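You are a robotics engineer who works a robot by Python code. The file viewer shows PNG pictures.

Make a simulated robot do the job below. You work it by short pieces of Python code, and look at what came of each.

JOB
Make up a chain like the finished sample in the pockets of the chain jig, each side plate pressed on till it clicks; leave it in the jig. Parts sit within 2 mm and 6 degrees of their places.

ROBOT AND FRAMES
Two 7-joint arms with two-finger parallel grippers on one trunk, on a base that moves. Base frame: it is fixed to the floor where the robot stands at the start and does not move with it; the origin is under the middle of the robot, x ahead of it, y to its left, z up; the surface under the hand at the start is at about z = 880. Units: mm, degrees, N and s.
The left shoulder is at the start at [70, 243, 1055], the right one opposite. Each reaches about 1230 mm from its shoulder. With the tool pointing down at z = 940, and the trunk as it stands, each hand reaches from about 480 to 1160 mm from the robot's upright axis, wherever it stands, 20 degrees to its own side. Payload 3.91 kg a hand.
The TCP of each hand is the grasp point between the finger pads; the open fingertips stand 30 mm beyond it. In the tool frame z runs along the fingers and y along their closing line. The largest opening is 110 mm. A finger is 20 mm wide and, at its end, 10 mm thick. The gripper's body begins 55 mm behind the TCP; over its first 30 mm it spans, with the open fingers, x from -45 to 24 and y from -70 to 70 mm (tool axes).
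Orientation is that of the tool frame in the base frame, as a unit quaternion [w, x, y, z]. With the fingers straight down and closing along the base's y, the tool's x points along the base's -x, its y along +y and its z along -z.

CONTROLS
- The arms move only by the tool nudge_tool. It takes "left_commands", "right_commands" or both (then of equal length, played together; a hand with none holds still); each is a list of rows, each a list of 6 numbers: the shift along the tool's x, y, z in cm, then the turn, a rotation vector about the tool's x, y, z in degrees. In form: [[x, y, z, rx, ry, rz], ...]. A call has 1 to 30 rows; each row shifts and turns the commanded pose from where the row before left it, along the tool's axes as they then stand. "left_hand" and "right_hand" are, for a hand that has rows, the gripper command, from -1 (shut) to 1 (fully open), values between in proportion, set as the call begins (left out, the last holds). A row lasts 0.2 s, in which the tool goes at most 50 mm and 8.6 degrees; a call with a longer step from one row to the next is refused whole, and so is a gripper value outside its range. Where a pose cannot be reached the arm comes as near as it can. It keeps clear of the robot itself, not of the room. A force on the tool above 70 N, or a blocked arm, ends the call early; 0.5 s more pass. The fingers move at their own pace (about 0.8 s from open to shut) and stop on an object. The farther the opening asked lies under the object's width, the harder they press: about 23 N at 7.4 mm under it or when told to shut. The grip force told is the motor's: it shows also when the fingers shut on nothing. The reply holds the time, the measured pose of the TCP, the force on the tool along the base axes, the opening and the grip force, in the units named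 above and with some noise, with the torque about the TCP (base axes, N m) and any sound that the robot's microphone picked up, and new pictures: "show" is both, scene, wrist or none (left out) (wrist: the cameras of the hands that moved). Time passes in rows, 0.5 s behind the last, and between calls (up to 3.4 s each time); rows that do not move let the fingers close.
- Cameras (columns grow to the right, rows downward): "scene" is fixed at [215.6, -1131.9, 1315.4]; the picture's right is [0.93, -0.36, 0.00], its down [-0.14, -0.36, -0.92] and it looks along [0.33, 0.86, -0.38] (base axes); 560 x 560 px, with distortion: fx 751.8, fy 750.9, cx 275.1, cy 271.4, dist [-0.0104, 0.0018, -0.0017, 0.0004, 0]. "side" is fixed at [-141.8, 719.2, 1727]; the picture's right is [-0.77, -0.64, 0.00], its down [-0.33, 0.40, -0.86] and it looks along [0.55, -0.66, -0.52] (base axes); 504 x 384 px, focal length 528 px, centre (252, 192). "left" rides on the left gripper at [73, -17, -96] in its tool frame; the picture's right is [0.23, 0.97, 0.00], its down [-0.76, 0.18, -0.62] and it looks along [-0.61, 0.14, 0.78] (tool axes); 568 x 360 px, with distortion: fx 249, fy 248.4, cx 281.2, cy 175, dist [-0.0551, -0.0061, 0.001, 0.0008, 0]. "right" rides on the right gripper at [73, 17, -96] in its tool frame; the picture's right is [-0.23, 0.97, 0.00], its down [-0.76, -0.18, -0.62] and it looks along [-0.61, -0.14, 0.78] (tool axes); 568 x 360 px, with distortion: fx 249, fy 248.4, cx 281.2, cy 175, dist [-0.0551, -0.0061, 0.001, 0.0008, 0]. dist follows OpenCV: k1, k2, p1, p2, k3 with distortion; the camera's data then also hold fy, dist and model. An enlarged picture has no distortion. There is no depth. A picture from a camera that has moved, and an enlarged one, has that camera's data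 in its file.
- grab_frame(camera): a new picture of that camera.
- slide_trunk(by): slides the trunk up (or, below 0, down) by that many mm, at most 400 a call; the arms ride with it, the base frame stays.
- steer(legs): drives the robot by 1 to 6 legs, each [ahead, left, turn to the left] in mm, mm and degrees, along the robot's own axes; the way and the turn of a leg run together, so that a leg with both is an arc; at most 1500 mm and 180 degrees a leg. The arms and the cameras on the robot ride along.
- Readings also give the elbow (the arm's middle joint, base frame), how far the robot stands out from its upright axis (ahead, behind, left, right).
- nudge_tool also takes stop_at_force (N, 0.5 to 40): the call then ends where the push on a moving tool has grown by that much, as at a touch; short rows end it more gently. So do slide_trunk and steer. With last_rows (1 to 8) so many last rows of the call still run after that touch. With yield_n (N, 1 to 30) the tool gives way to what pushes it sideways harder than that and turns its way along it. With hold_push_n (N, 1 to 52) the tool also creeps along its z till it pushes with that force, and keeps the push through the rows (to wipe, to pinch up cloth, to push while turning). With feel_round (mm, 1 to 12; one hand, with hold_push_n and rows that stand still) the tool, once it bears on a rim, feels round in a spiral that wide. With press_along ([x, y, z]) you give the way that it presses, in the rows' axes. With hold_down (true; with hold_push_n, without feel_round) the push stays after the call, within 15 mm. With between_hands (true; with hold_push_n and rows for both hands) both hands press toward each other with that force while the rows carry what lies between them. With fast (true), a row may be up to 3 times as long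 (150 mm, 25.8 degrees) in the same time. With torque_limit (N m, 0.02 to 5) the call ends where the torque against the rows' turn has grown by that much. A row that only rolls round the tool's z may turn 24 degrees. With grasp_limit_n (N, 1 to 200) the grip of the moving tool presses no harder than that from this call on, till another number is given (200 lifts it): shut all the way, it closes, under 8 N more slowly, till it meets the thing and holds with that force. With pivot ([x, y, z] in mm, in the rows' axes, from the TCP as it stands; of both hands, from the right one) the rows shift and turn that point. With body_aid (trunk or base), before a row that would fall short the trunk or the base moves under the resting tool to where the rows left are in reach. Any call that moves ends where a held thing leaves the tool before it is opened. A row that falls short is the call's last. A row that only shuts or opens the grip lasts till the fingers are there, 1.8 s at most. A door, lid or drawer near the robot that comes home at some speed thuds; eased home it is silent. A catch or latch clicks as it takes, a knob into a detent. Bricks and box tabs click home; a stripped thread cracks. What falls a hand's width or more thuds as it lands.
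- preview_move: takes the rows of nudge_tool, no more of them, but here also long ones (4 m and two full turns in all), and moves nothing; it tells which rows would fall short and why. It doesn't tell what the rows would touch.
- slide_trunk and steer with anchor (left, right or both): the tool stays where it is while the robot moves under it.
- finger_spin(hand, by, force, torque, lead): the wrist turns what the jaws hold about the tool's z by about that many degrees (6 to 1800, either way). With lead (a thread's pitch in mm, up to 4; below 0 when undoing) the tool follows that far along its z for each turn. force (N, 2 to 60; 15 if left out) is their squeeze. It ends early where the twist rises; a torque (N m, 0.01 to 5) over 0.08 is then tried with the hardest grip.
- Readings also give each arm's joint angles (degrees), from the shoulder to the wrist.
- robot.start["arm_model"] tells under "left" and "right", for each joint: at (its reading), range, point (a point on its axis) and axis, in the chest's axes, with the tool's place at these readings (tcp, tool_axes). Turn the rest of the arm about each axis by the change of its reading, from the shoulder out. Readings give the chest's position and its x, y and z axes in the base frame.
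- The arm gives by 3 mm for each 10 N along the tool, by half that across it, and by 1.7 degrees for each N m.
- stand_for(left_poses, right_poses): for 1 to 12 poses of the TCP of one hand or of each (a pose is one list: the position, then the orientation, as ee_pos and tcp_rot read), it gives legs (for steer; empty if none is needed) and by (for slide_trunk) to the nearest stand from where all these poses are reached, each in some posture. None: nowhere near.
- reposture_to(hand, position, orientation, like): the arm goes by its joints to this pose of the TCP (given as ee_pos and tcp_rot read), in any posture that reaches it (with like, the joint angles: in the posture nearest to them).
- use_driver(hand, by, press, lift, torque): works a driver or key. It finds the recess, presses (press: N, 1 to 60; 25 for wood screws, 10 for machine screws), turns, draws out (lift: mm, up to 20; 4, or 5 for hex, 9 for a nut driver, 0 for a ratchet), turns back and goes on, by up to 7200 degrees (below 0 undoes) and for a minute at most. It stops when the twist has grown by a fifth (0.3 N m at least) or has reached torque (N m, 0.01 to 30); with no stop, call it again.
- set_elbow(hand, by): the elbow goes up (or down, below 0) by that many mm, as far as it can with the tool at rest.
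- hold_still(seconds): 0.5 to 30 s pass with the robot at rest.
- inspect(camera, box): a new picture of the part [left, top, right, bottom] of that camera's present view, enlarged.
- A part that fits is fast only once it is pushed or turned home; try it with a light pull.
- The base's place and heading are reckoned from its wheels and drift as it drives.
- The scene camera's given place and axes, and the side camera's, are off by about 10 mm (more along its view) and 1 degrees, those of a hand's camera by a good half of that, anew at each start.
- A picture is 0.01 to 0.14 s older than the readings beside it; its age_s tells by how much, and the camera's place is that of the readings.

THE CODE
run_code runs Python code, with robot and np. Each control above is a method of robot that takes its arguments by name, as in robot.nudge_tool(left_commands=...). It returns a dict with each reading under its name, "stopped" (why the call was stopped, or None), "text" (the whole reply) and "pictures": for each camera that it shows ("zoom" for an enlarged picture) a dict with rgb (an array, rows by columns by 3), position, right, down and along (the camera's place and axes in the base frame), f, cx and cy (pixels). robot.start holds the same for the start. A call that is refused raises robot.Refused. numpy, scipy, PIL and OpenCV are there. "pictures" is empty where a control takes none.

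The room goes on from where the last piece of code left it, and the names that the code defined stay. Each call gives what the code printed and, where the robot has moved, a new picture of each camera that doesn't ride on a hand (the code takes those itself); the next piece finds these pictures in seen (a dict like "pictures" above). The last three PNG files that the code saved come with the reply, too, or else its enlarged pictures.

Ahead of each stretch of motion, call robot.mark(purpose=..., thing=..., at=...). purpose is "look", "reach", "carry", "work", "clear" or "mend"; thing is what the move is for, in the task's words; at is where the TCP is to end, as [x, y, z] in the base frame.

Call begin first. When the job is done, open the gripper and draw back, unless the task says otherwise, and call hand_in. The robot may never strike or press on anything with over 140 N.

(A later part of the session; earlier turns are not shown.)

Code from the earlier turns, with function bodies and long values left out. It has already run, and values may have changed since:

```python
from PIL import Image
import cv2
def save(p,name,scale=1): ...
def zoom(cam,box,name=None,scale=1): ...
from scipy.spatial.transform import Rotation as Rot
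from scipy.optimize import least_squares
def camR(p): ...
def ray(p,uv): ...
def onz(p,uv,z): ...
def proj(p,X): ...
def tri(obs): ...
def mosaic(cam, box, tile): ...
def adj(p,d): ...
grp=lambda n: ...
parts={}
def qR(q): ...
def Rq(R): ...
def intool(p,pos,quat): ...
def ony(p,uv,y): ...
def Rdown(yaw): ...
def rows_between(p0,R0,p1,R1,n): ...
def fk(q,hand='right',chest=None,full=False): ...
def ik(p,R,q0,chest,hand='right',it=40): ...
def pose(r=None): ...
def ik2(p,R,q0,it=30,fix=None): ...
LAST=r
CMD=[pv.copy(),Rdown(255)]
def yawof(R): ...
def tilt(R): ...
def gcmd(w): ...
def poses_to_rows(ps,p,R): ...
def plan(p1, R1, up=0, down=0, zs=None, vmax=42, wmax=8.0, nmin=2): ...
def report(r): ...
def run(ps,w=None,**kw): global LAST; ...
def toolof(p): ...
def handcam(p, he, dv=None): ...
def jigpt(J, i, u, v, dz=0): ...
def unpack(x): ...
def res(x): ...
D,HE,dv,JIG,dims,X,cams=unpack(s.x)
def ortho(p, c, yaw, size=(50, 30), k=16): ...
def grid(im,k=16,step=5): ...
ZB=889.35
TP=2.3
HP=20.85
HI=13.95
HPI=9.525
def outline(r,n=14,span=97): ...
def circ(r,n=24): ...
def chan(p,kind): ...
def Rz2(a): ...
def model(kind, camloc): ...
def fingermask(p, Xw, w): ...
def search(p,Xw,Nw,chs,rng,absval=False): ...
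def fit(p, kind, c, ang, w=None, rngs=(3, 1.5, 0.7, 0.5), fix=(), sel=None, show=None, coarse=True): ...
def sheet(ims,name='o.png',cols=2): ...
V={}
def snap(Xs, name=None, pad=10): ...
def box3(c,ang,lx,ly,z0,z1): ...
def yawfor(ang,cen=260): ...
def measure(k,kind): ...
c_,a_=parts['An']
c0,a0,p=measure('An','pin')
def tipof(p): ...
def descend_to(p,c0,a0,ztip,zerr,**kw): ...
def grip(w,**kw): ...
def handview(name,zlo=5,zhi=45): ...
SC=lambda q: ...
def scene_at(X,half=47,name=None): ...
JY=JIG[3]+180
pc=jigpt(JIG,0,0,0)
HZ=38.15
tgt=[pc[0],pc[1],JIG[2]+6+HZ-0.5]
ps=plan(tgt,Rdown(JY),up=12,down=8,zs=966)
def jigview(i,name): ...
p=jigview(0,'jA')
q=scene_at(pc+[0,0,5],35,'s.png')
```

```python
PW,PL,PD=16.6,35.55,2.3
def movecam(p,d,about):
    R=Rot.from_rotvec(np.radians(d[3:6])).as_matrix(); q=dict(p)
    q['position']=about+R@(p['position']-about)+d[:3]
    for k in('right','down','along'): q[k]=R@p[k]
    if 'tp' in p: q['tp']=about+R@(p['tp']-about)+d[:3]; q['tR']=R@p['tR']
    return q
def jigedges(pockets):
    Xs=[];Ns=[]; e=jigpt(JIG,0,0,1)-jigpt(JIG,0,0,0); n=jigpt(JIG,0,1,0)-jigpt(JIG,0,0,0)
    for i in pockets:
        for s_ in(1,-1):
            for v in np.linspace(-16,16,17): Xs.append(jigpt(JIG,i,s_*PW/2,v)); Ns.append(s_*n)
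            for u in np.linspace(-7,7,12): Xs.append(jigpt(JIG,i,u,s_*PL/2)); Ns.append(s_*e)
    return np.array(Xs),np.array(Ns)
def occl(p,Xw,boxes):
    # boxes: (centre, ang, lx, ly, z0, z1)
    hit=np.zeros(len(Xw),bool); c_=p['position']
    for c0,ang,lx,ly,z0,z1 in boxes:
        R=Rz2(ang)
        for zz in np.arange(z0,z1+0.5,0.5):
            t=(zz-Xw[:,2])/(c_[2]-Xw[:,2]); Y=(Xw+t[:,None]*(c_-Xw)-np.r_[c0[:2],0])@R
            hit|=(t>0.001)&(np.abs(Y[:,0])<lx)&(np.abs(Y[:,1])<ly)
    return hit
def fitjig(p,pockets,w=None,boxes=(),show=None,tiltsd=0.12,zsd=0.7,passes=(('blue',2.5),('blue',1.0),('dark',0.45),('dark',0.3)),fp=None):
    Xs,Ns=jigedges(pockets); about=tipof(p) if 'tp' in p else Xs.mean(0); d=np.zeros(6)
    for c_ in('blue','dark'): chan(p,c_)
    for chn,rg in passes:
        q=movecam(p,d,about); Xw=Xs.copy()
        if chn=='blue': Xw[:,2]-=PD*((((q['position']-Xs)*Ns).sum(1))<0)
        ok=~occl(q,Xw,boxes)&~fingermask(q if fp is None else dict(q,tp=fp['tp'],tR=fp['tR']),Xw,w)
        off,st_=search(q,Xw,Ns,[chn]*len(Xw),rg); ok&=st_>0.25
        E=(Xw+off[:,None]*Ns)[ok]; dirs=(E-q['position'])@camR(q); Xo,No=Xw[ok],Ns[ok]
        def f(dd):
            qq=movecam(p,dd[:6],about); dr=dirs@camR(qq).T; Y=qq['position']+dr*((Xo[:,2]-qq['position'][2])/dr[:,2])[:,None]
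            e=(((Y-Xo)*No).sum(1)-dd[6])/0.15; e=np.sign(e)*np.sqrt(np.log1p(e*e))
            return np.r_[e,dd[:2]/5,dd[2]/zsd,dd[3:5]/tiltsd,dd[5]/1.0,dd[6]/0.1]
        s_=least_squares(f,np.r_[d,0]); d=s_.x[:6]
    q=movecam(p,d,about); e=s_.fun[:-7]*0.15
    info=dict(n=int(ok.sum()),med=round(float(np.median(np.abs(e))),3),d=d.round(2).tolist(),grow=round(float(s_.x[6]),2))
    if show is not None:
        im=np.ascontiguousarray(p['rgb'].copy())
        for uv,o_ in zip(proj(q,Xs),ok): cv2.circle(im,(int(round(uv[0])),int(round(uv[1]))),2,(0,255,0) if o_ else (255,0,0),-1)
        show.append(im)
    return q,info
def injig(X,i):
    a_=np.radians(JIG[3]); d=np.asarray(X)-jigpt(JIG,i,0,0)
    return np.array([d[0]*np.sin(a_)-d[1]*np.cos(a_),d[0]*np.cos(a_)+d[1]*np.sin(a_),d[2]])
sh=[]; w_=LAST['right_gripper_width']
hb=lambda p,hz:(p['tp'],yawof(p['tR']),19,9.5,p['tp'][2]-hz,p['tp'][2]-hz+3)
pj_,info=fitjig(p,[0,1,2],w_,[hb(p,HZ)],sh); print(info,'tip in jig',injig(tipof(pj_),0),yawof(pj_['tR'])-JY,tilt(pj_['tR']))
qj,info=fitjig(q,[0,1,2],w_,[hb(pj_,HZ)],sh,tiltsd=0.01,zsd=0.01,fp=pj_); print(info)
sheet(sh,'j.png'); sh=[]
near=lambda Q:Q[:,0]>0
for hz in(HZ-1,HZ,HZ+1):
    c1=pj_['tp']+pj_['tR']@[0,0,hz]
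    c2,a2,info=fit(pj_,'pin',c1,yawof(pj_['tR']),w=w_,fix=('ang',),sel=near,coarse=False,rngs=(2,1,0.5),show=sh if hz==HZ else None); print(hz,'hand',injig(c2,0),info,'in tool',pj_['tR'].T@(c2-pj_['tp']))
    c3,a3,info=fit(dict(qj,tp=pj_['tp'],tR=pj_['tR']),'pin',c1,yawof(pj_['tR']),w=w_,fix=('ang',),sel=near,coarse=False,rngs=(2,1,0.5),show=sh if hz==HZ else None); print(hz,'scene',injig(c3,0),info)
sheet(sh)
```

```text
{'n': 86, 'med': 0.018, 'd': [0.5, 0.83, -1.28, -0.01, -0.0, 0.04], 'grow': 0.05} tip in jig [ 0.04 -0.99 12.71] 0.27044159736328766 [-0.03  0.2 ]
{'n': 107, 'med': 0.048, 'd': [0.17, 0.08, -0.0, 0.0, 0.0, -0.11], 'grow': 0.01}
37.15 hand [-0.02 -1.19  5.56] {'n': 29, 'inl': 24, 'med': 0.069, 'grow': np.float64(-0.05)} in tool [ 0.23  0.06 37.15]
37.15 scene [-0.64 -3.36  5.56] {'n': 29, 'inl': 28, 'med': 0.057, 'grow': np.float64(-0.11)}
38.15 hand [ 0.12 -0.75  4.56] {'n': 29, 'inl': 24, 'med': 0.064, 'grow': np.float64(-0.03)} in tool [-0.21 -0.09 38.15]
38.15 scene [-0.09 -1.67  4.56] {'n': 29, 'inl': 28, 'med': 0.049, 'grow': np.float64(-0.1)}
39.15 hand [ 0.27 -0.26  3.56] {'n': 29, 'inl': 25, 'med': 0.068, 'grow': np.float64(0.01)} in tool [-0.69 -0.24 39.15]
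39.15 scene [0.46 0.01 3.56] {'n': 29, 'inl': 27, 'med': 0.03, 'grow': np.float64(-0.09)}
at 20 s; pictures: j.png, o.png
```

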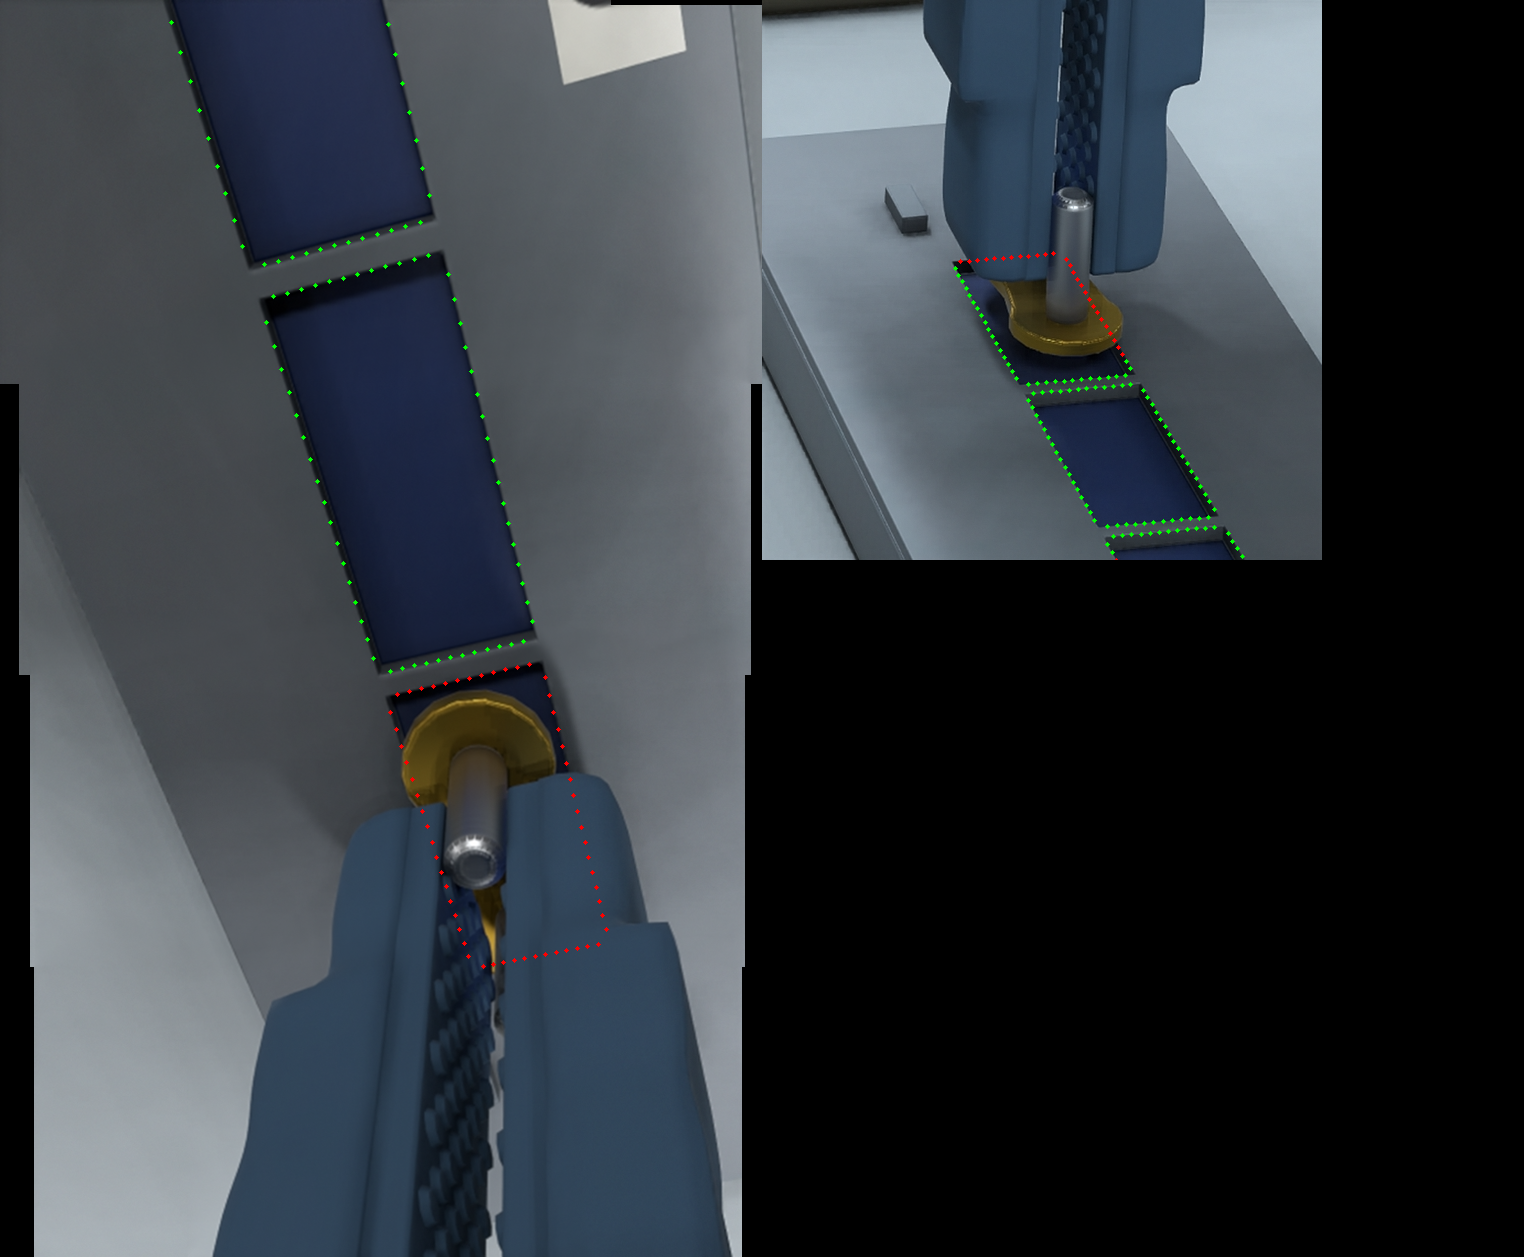

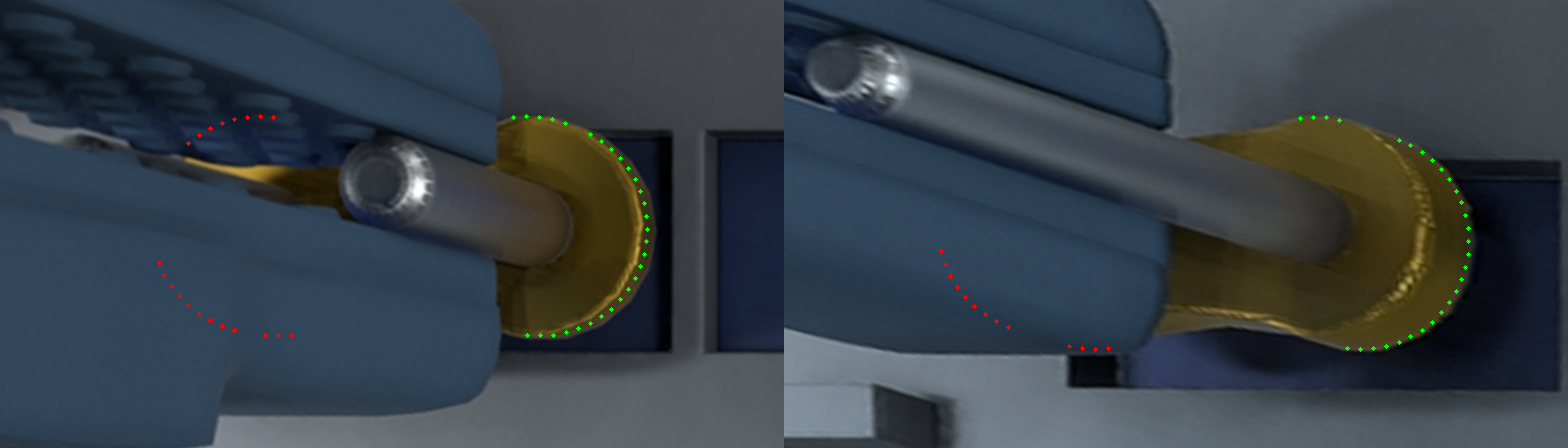

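```python
EV=jigpt(JIG,0,0,1)-jigpt(JIG,0,0,0); EU=jigpt(JIG,0,1,0)-jigpt(JIG,0,0,0)
def lower(du,dv,dyaw,dzs,**kw):
    b=CMD[0]+du*EU+dv*EV; R=Rdown(yawof(CMD[1])+dyaw)
    return run([(b-[0,0,z],R) for z in dzs],**kw)
r=lower(-0.18,0.85,-0.25,[1.0,2.5,4.5,6.3,7.4,7.4,7.4])
p=jigview(0,'jA2'); w_=LAST['right_gripper_width']; sh=[]
pj_,info=fitjig(p,[0,1,2],w_,[hb(p,HZ)]); print(info,'tip in jig',injig(tipof(pj_),0),yawof(pj_['tR'])-JY,tilt(pj_['tR']))
q=scene_at(pc+[0,0,5],25,'s.png')
```

```text
t 21.3 pos [ 560.2 -449.   935.2] err [-0.25 -1.    1.21] yaw 260.02 tilt [-0.15  0.18] F [-1.4, 0.1, 3.8] T [0.02, 0.03, 0.01] w 4.7 gf 22.8 stop None
   > left_mean force: [0.17, 0.04, 0.17]
   > right_mean force: [-1.39, -0.52, 2.94]
   > right joints allow a turn about the tool's z of: [210.0, -130.0]
{'n': 84, 'med': 0.011, 'd': [0.67, 1.29, -1.53, 0.01, 0.0, 0.02], 'grow': -0.01} tip in jig [0.42 0.75 7.16] -0.1636582488105205 [-0.04  0.31]
at 21 s; pictures: scene, side, s.png
```

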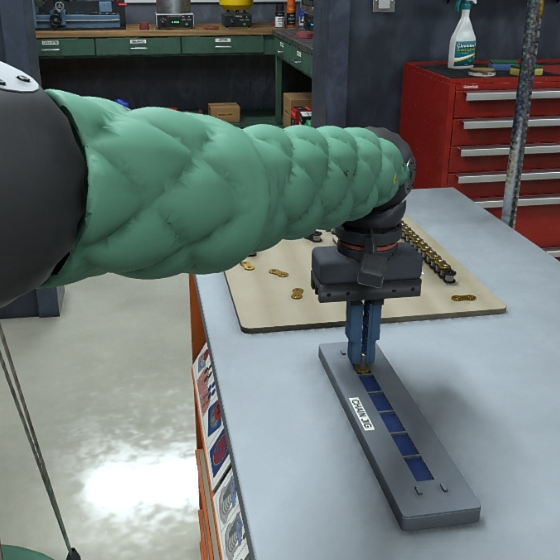

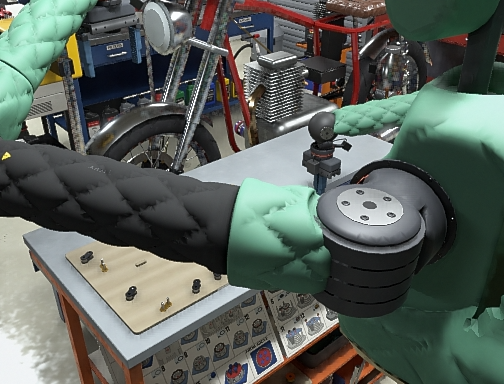

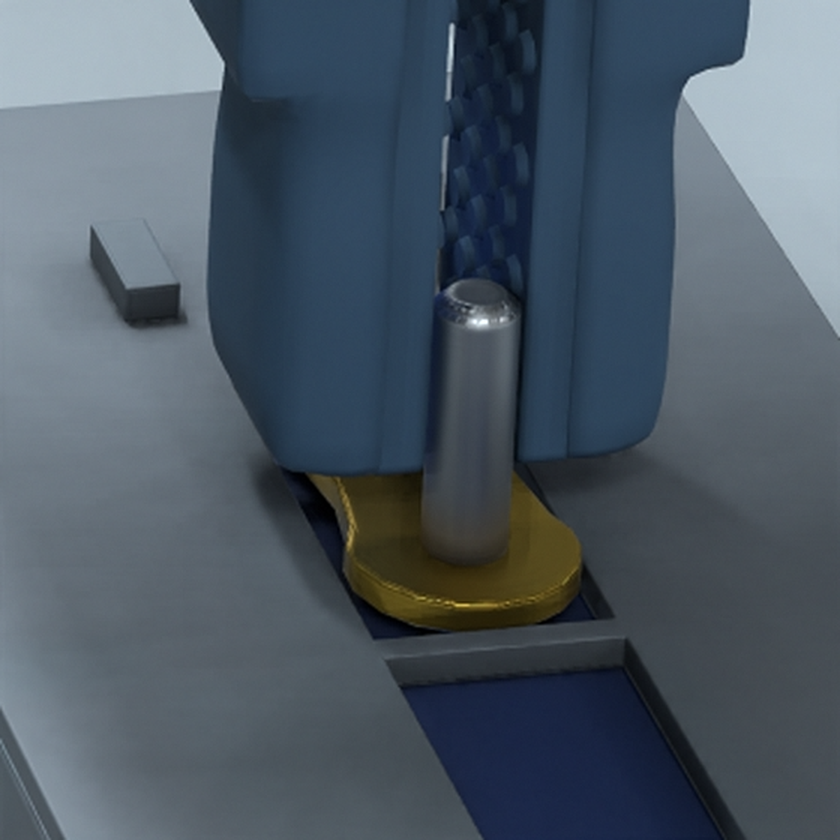

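```python
_chan_old=chan
def chan(p,kind):
    if kind=='gold' and p.get('injig'):
        if '_gold2' not in p:
            im=p['rgb'].astype(np.float32)
            p['_gold2']=cv2.GaussianBlur((np.clip((im[...,0]-im[...,2])/(im.sum(2)+25),-0.04,0.2)/0.24).astype(np.float32),(0,0),0.8)
        return p['_gold2']
    return _chan_old(p,kind)
def held2(pj_,qj,kind,hz,i,w_,show=None):
    out=[]
    for dz in(-1,0,1):
        c1=pj_['tp']+pj_['tR']@[0,0,hz+dz]; row=[]
        for cam in(pj_,qj):
            cam['injig']=True; chan(cam,'gold'); chan(cam,'dark')
            c2,a2,info=fit(dict(cam,tp=pj_['tp'],tR=pj_['tR']),kind,c1,yawof(pj_['tR']),w=w_,fix=('ang',),sel=near,coarse=False,rngs=(2,1,0.5),show=show if dz==0 else None)
            row.append(injig(c2,i))
            if dz==0: print('   ',info,injig(c2,i))
        out.append(row)
    out=np.array(out); d=out[:,0,1]-out[:,1,1]; k=np.polyfit([-1,0,1],d,1); t=-k[1]/k[0]
    print('  two-view: hz',round(hz+t,2),'hand',out[1,0]+t*(out[2,0]-out[0,0])/2,'scene',out[1,1]+t*(out[2,1]-out[0,1])/2)
    return out
q=scene_at(pc+[0,0,5],47)
qj,info=fitjig(q,[0,1,2],w_,[hb(pj_,HZ)],tiltsd=0.01,zsd=0.01,fp=pj_); print(info)
sh=[]; held2(pj_,qj,'pin',38.6,0,w_,sh); sheet(sh)
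im=p['rgb']; uv=proj(pj_,jigpt(JIG,0,0,-5,0))[0].astype(int); Image.fromarray(im[uv[1]-170:uv[1]+230,uv[0]-200:uv[0]+200]).resize((1000,1000),Image.LANCZOS).save('h.png')
```

```text
{'n': 110, 'med': 0.04, 'd': [0.14, -0.05, -0.0, 0.0, 0.0, -0.01], 'grow': 0.02}
    {'n': 29, 'inl': 26, 'med': 0.041, 'grow': np.float64(0.1)} [ 0.5   0.82 -1.44]
    {'n': 29, 'inl': 24, 'med': 0.066, 'grow': np.float64(0.08)} [ 0.7   1.54 -1.44]
  two-view: hz 38.01 hand [ 0.41  0.54 -0.84] scene [ 0.38  0.55 -0.84]
at 21 s; pictures: o.png, h.png
```

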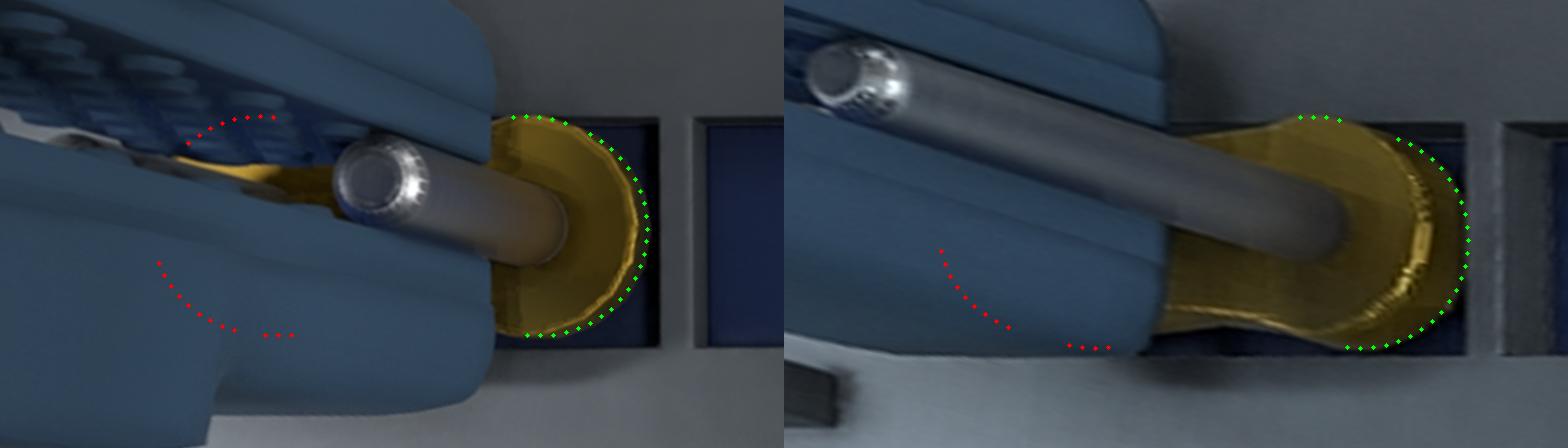

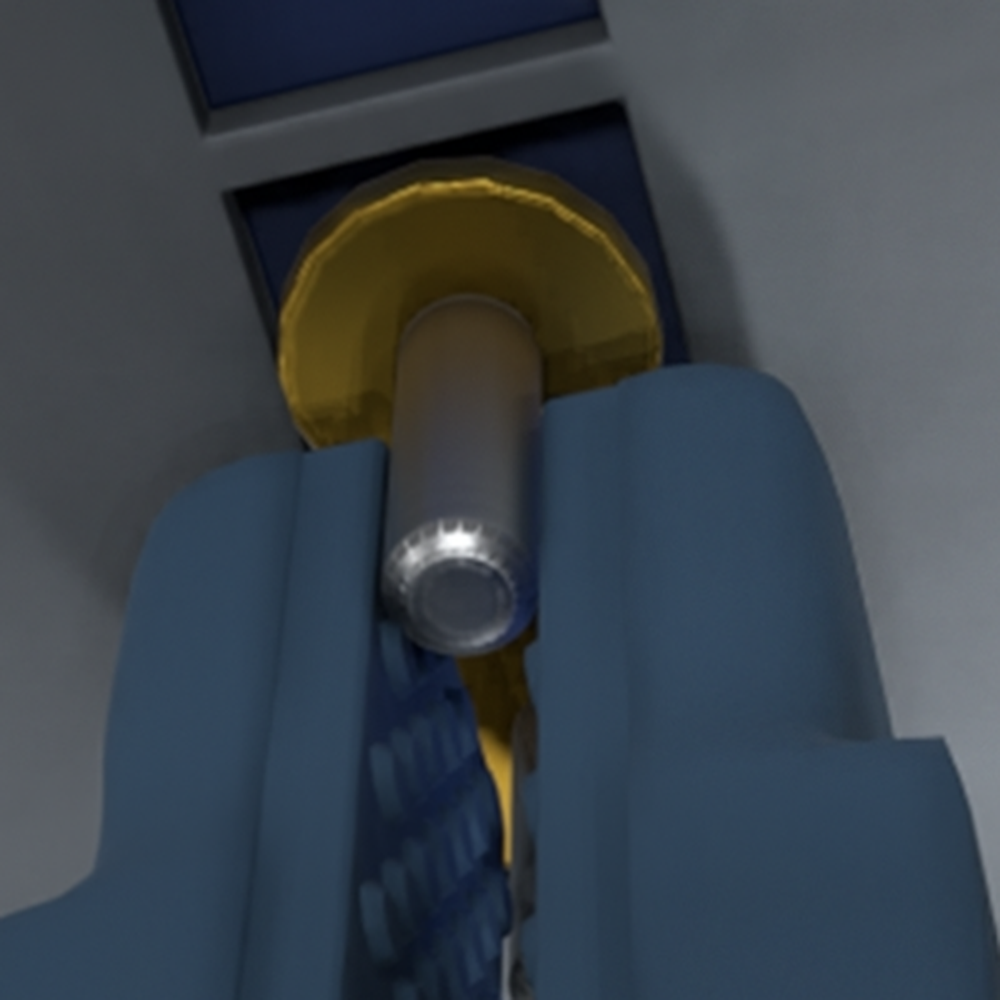

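```python
r=lower(-0.55,-0.55,0.1,[0,0.5,0.9,0.9,0.9])
def jigstate(i,name,kind,hz,boxes=(),two=True):
    global p,pj_,qj,q
    p=jigview(i,name); w_=LAST['right_gripper_width']; pks=[k for k in(i-1,i,i+1,i+2) if 0<=k<6]
    pj_,info=fitjig(p,pks,w_,[hb(p,hz)]+list(boxes)); t=injig(tipof(pj_),i); cm=injig(CMD[0]-[0,0,30],i)
    print(info,'\n tip in jig',t,'minus cmd',t-cm,'dyaw %.2f'%(yawof(pj_['tR'])-JY),tilt(pj_['tR']))
    q=scene_at(jigpt(JIG,i,0,0,5),47); qj=movecam(q,np.array([0.15,0,0,0,0,0]),jigpt(JIG,i,0,0))
    if two:
        sh=[]; out=held2(pj_,qj,kind,hz,i,w_,sh); sheet(sh)
        return out
jigstate(0,'jA3','pin',38.3)
q=scene_at(pc+[0,0,5],25,'s.png')
```

```text
t 22.4 pos [ 560.7 -450.4  934.1] err [ 0.89 -1.95  1.01] yaw 259.86 tilt [-0.32  0.03] F [-1.1, -1.9, 2.0] T [-0.09, 0.04, 0.0] w 4.7 gf 23.7 stop None
   > left_mean force: [-0.16, 0.48, -0.1]
   > right_mean force: [-0.99, -1.91, 2.07]
   > right joints allow a turn about the tool's z of: [210.0, -130.0]
{'n': 86, 'med': 0.017, 'd': [0.71, 1.6, -1.41, 0.03, 0.01, 0.05], 'grow': -0.04} 
 tip in jig [0.12 0.66 5.49] minus cmd [0.85 0.36 0.14] dyaw -0.17 [-0.17  0.14]
    {'n': 29, 'inl': 23, 'med': 0.095, 'grow': np.float64(0.13)} [ 0.16  0.79 -2.81]
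    {'n': 26, 'inl': 8, 'med': 0.231, 'grow': np.float64(0.02)} [ 0.94  3.5  -2.81]
  two-view: hz 34.34 hand [-0.44 -1.05  1.15] scene [-0.92 -0.59  1.15]
at 22 s; pictures: scene, side, o.png, s.png
```

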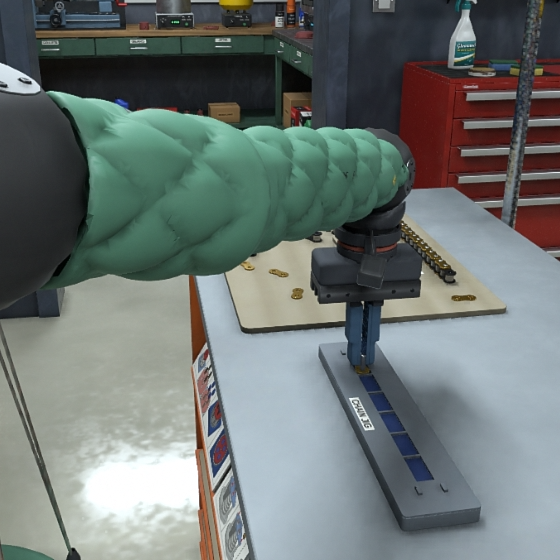

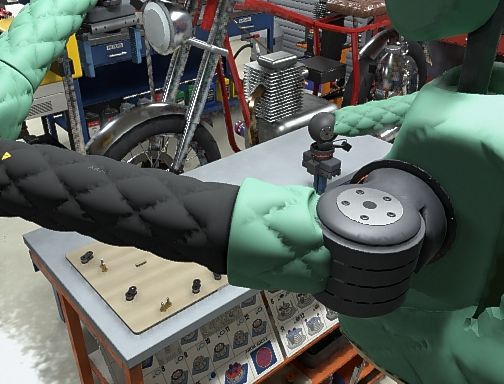

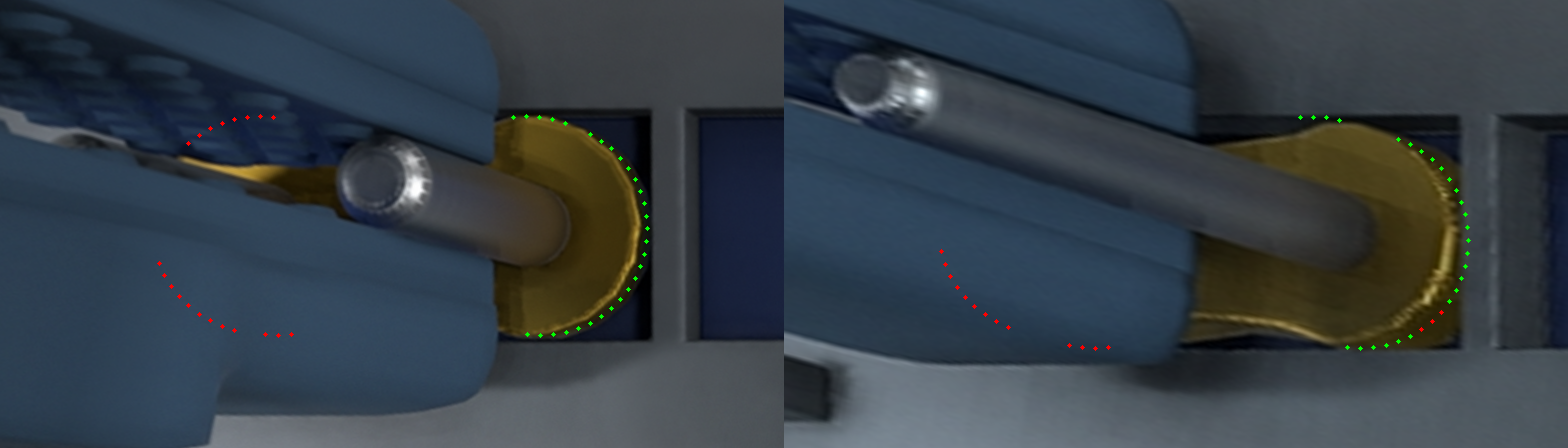

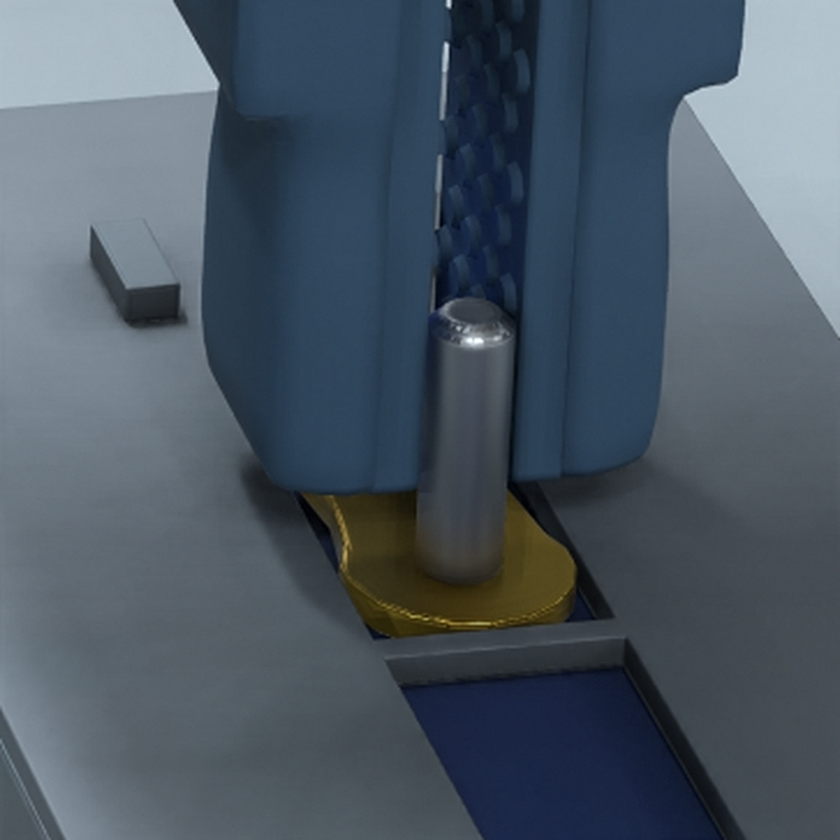

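```python
def release(w,thing):
    robot.mark(purpose='clear',thing=thing,at=list(CMD[0]+[0,0,25]))
    return grip(w)
def goto_part(k,thing,zh,ztip,zs=968,up=16,w=None):
    c_,a_=parts[k]; robot.mark(purpose='reach',thing=thing,at=[c_[0],c_[1],ztip+30])
    ps=plan([c_[0],c_[1],zh],Rdown(yawfor(a_)),up=up,down=6,zs=zs)
    pv_=robot.preview_move(right_commands=poses_to_rows(ps,*CMD))['text']
    assert pv_.startswith('every row'),pv_
    return run(ps,w=w)
release(24,'first pin link')
r=goto_part('B','second pin link',950,898)
print(r['right_joint angles'],r['chest position'])
c0,a0,p=measure('B','pin')
q=scene_at(pc+[0,0,5],25,'s.png')
```

```text
t 23.2 pos [ 559.5 -448.   932.4] err [-0.31  0.45 -0.69] yaw 259.86 tilt [-0.31  0.19] F [0.8, -0.6, 1.0] T [0.01, -0.01, -0.01] w 23.8 gf 0.0 stop None
   > left_mean force: [-0.04, 0.1, 0.32]
   > right_mean force: [-0.71, -0.67, 0.96]
   > right joints allow a turn about the tool's z of: [210.0, -130.0]
t 25.6 pos [ 724.5 -267.4  948.8] err [ 0.05 -3.32 -1.2 ] yaw 242.01 tilt [-0.06  0.1 ] F [0.0, 0.2, 0.2] T [0.02, 0.02, -0.01] w 23.8 gf 0.1 stop None
   > right joints allow a turn about the tool's z of: [190.0, -160.0]
[50.7, 49.3, -60.1, 108.3, 65.8, -95.5, -10.8] [13.6, -2.9, 1336.6]
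part B [ 722.23 -263.48  889.35] 242.62 {'n': 41, 'inl': 41, 'med': 0.035, 'grow': np.float64(0.01)} vs map [-2.21  0.6 ] 0.8 | cam tcp [ 723.38 -266.72  950.02] err [-1.07 -2.65  0.02] yaw 241.85 [-0.1   0.21]
at 26 s; pictures: scene, side, o.png, s.png
```

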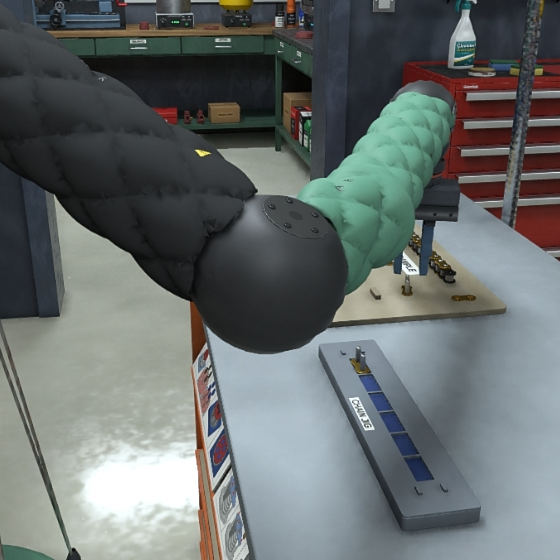

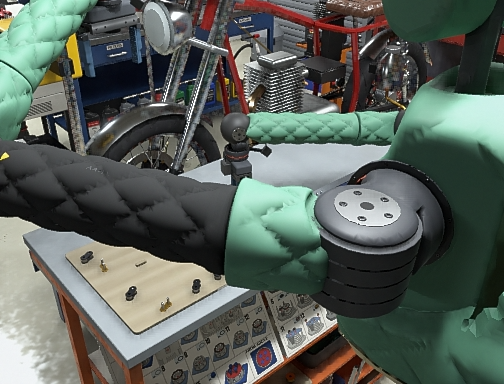

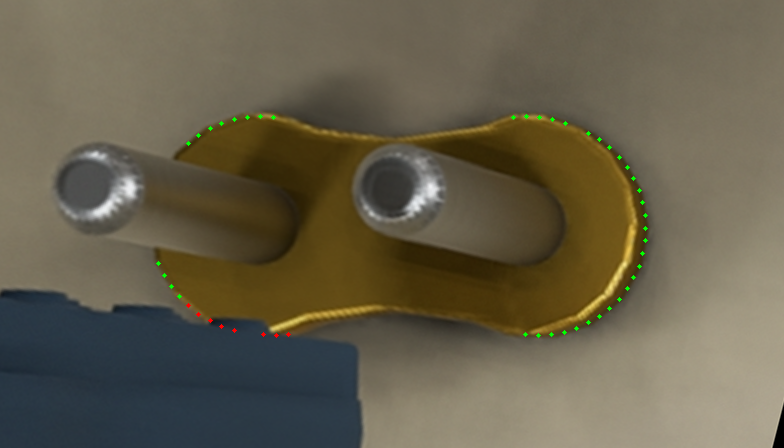

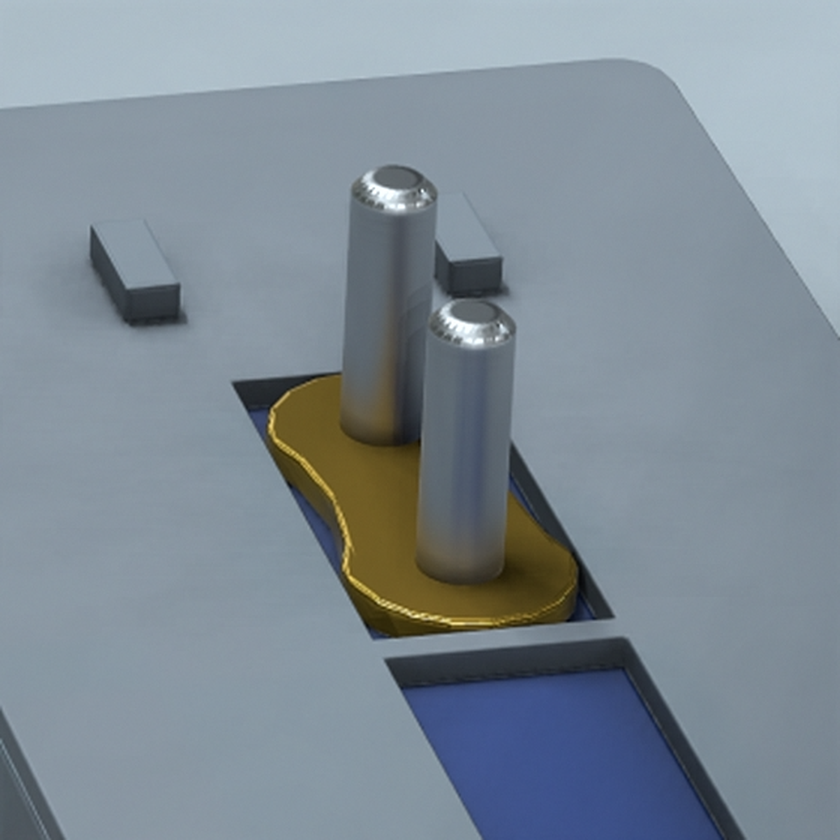

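```python
def settle(t=1.0):
    global LAST
    r=robot.hold_still(seconds=t); LAST=r; report(r); return r
print('rel',c0[:2]-tipof(p)[:2])
settle(0.8); print(LAST['chest position'])
c0,a0,p=measure('B','pin'); print('rel',c0[:2]-tipof(p)[:2])
```

```text
rel [-1.1   3.14]
t 26.4 pos [ 724.6 -267.3  948.9] err [ 0.15 -3.22 -1.1 ] yaw 242.01 tilt [-0.06  0.1 ] F [-0.7, 0.3, 0.9] T [0.02, -0.02, 0.0] w 23.8 gf 0.1 stop None
   > left_mean force: [-0.15, 0.12, -0.3]
   > right_mean force: [-0.14, -0.17, 0.07]
[13.8, -2.6, 1336.5]
part B [ 722.76 -264.16  889.35] 242.59 {'n': 42, 'inl': 42, 'med': 0.04, 'grow': np.float64(0.01)} vs map [-1.69 -0.09] 0.8 | cam tcp [ 723.41 -266.83  950.03] err [-1.04 -2.75  0.03] yaw 241.85 [-0.08  0.2 ]
rel [-0.61  2.56]
at 26 s; pictures: scene, side, o.png
```

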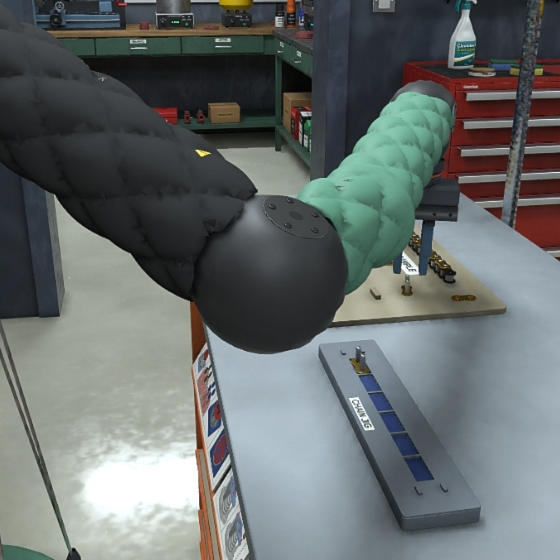

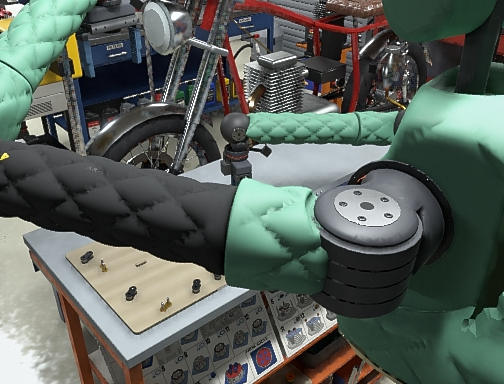

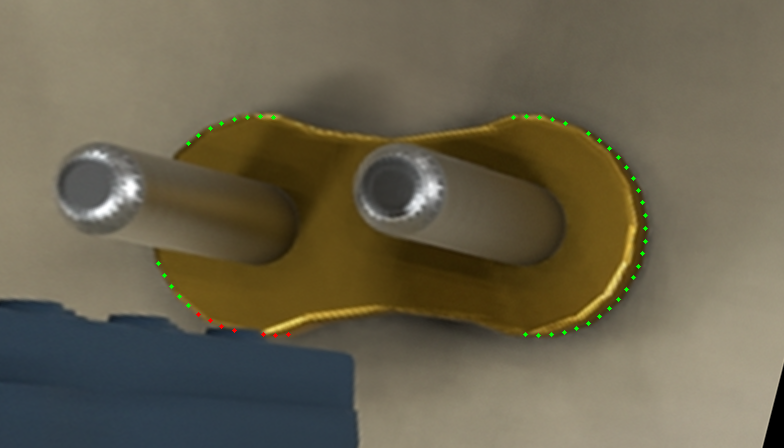

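```python
r=descend_to(p,c0,a0,898,0.0)
c1,a1,p1=measure('B','pin'); print('rel in tool',p1['tR'].T@(c1-p1['tp']))
r=grip(0)
```

```text
t 27.5 pos [ 723.2 -263.1  926.6] err [-0.64 -1.58 -1.4 ] yaw 242.36 tilt [-0.22  0.14] F [0.0, 0.3, 0.1] T [-0.03, -0.01, 0.02] w 23.8 gf 0.0 stop None
   > right joints allow a turn about the tool's z of: [200.0, -160.0]
part B [ 722.25 -263.77  889.35] 242.63 {'n': 49, 'inl': 49, 'med': 0.031, 'grow': np.float64(0.05)} vs map [-2.19  0.31] 0.8 | cam tcp [ 723.08 -262.17  928.78] err [-0.75 -0.66  0.78] yaw 242.46 [-0.04  0.23]
rel in tool [ 1.92 -0.1  39.43]
t 28.2 pos [ 722.9 -263.   926.9] err [-0.94 -1.48 -1.1 ] yaw 242.36 tilt [-0.22  0.14] F [-0.5, 1.2, 0.8] T [-0.01, 0.02, 0.01] w 4.7 gf 22.4 stop None
   > left_mean force: [0.38, -0.14, -0.14]
   > right_mean force: [-0.01, 0.26, 0.41]
   > right joints allow a turn about the tool's z of: [200.0, -160.0]
at 28 s; pictures: scene, side, o.png
```

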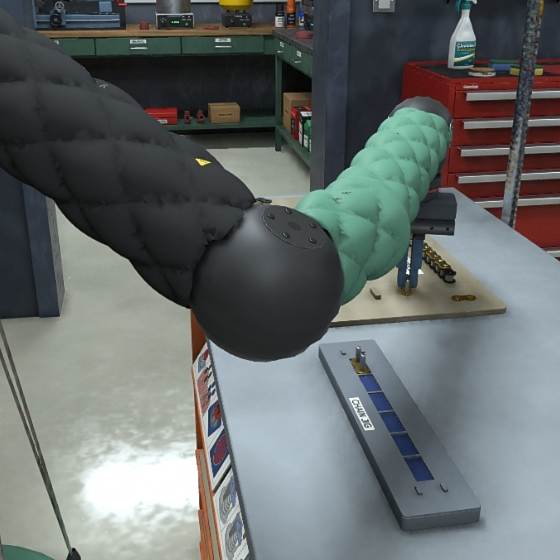

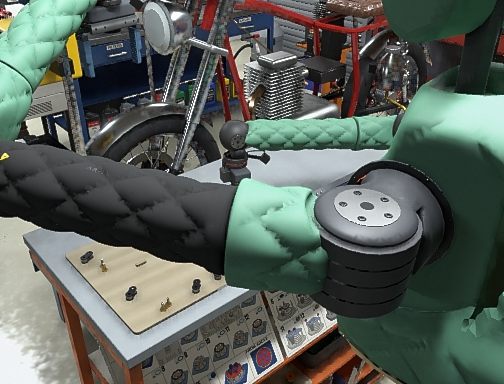

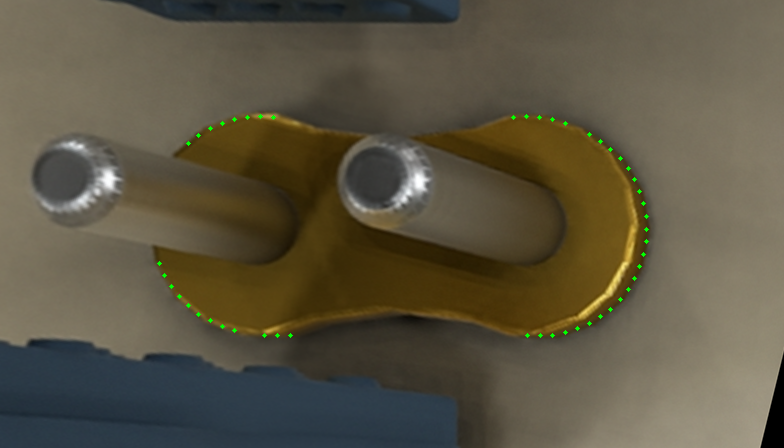

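```python
def carry_to(i,v,zund,hz,thing,xoff=0,zs=968,up=12,zend=None):
    pc=jigpt(JIG,i,0,v+xoff)
    robot.mark(purpose='carry',thing=thing,at=[pc[0],pc[1],(zend if zend is not None else JIG[2]-PD)+hz])
    ps=plan([pc[0],pc[1],zund+hz],Rdown(JY),up=up,down=6,zs=zs)
    pv_=robot.preview_move(right_commands=poses_to_rows(ps,*CMD))['text']
    assert pv_.startswith('every row'),pv_
    return run(ps)
def placed(n,top=HP-PD): return [(jigpt(JIG,k,0,0),JIG[3],17.6,8.2,JIG[2],JIG[2]+0.6) for k in range(n)]+[(jigpt(JIG,k,0,s_*HPI),JIG[3],3.5,3.5,JIG[2],JIG[2]+top) for k in range(n) for s_ in(1,-1)]
r=carry_to(1,0,JIG[2]+14,38.6,'second pin link to pocket 2 of the chain jig',xoff=1.8,zs=972)
jigstate(1,'jB0','pin',38.6,placed(1),two=False)
r=lower(0,0,0,[3,5.5,7.5,8.6,9,9.05])
jigstate(1,'jB1','pin',38.6,placed(1))
q=scene_at(jigpt(JIG,1,0,0,10),30,'s.png')
```

```text
t 31.0 pos [ 552.8 -486.1  950.3] err [-1.41 -1.47 -0.04] yaw 260.02 tilt [-0.01 -0.16] F [-0.5, -0.2, -0.4] T [-0.01, 0.01, -0.05] w 4.7 gf 23.0 stop None
   > right joints allow a turn about the tool's z of: [210.0, -130.0]
{'n': 99, 'med': 0.033, 'd': [0.7, 1.31, -1.58, 0.02, 0.0, -0.06], 'grow': 0.02} 
 tip in jig [ 0.06  1.95 22.19] minus cmd [ 0.06  0.15 -0.41] dyaw -0.03 [ 0.   -0.14]
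t 32.3 pos [ 556.2 -485.2  941.3] err [ 1.99 -0.57  0.01] yaw 260.02 tilt [-0.01 -0.16] F [0.7, -0.2, 0.2] T [-0.02, 0.03, 0.02] w 4.7 gf 22.8 stop None
   > right joints allow a turn about the tool's z of: [210.0, -130.0]
{'n': 103, 'med': 0.032, 'd': [0.73, 0.95, -1.11, 0.0, 0.0, 0.07], 'grow': 0.03} 
 tip in jig [ 1.78  2.1  13.47] minus cmd [ 1.78  0.3  -0.08] dyaw -0.07 [ 0.   -0.07]
    {'n': 29, 'inl': 29, 'med': 0.037, 'grow': np.float64(0.07)} [1.79 0.29 4.87]
    {'n': 29, 'inl': 28, 'med': 0.095, 'grow': np.float64(0.04)} [ 1.64 -0.17  4.87]
  two-view: hz 39.0 hand [1.85 0.47 4.47] scene [1.85 0.46 4.47]
at 32 s; pictures: scene, side, o.png, s.png
```

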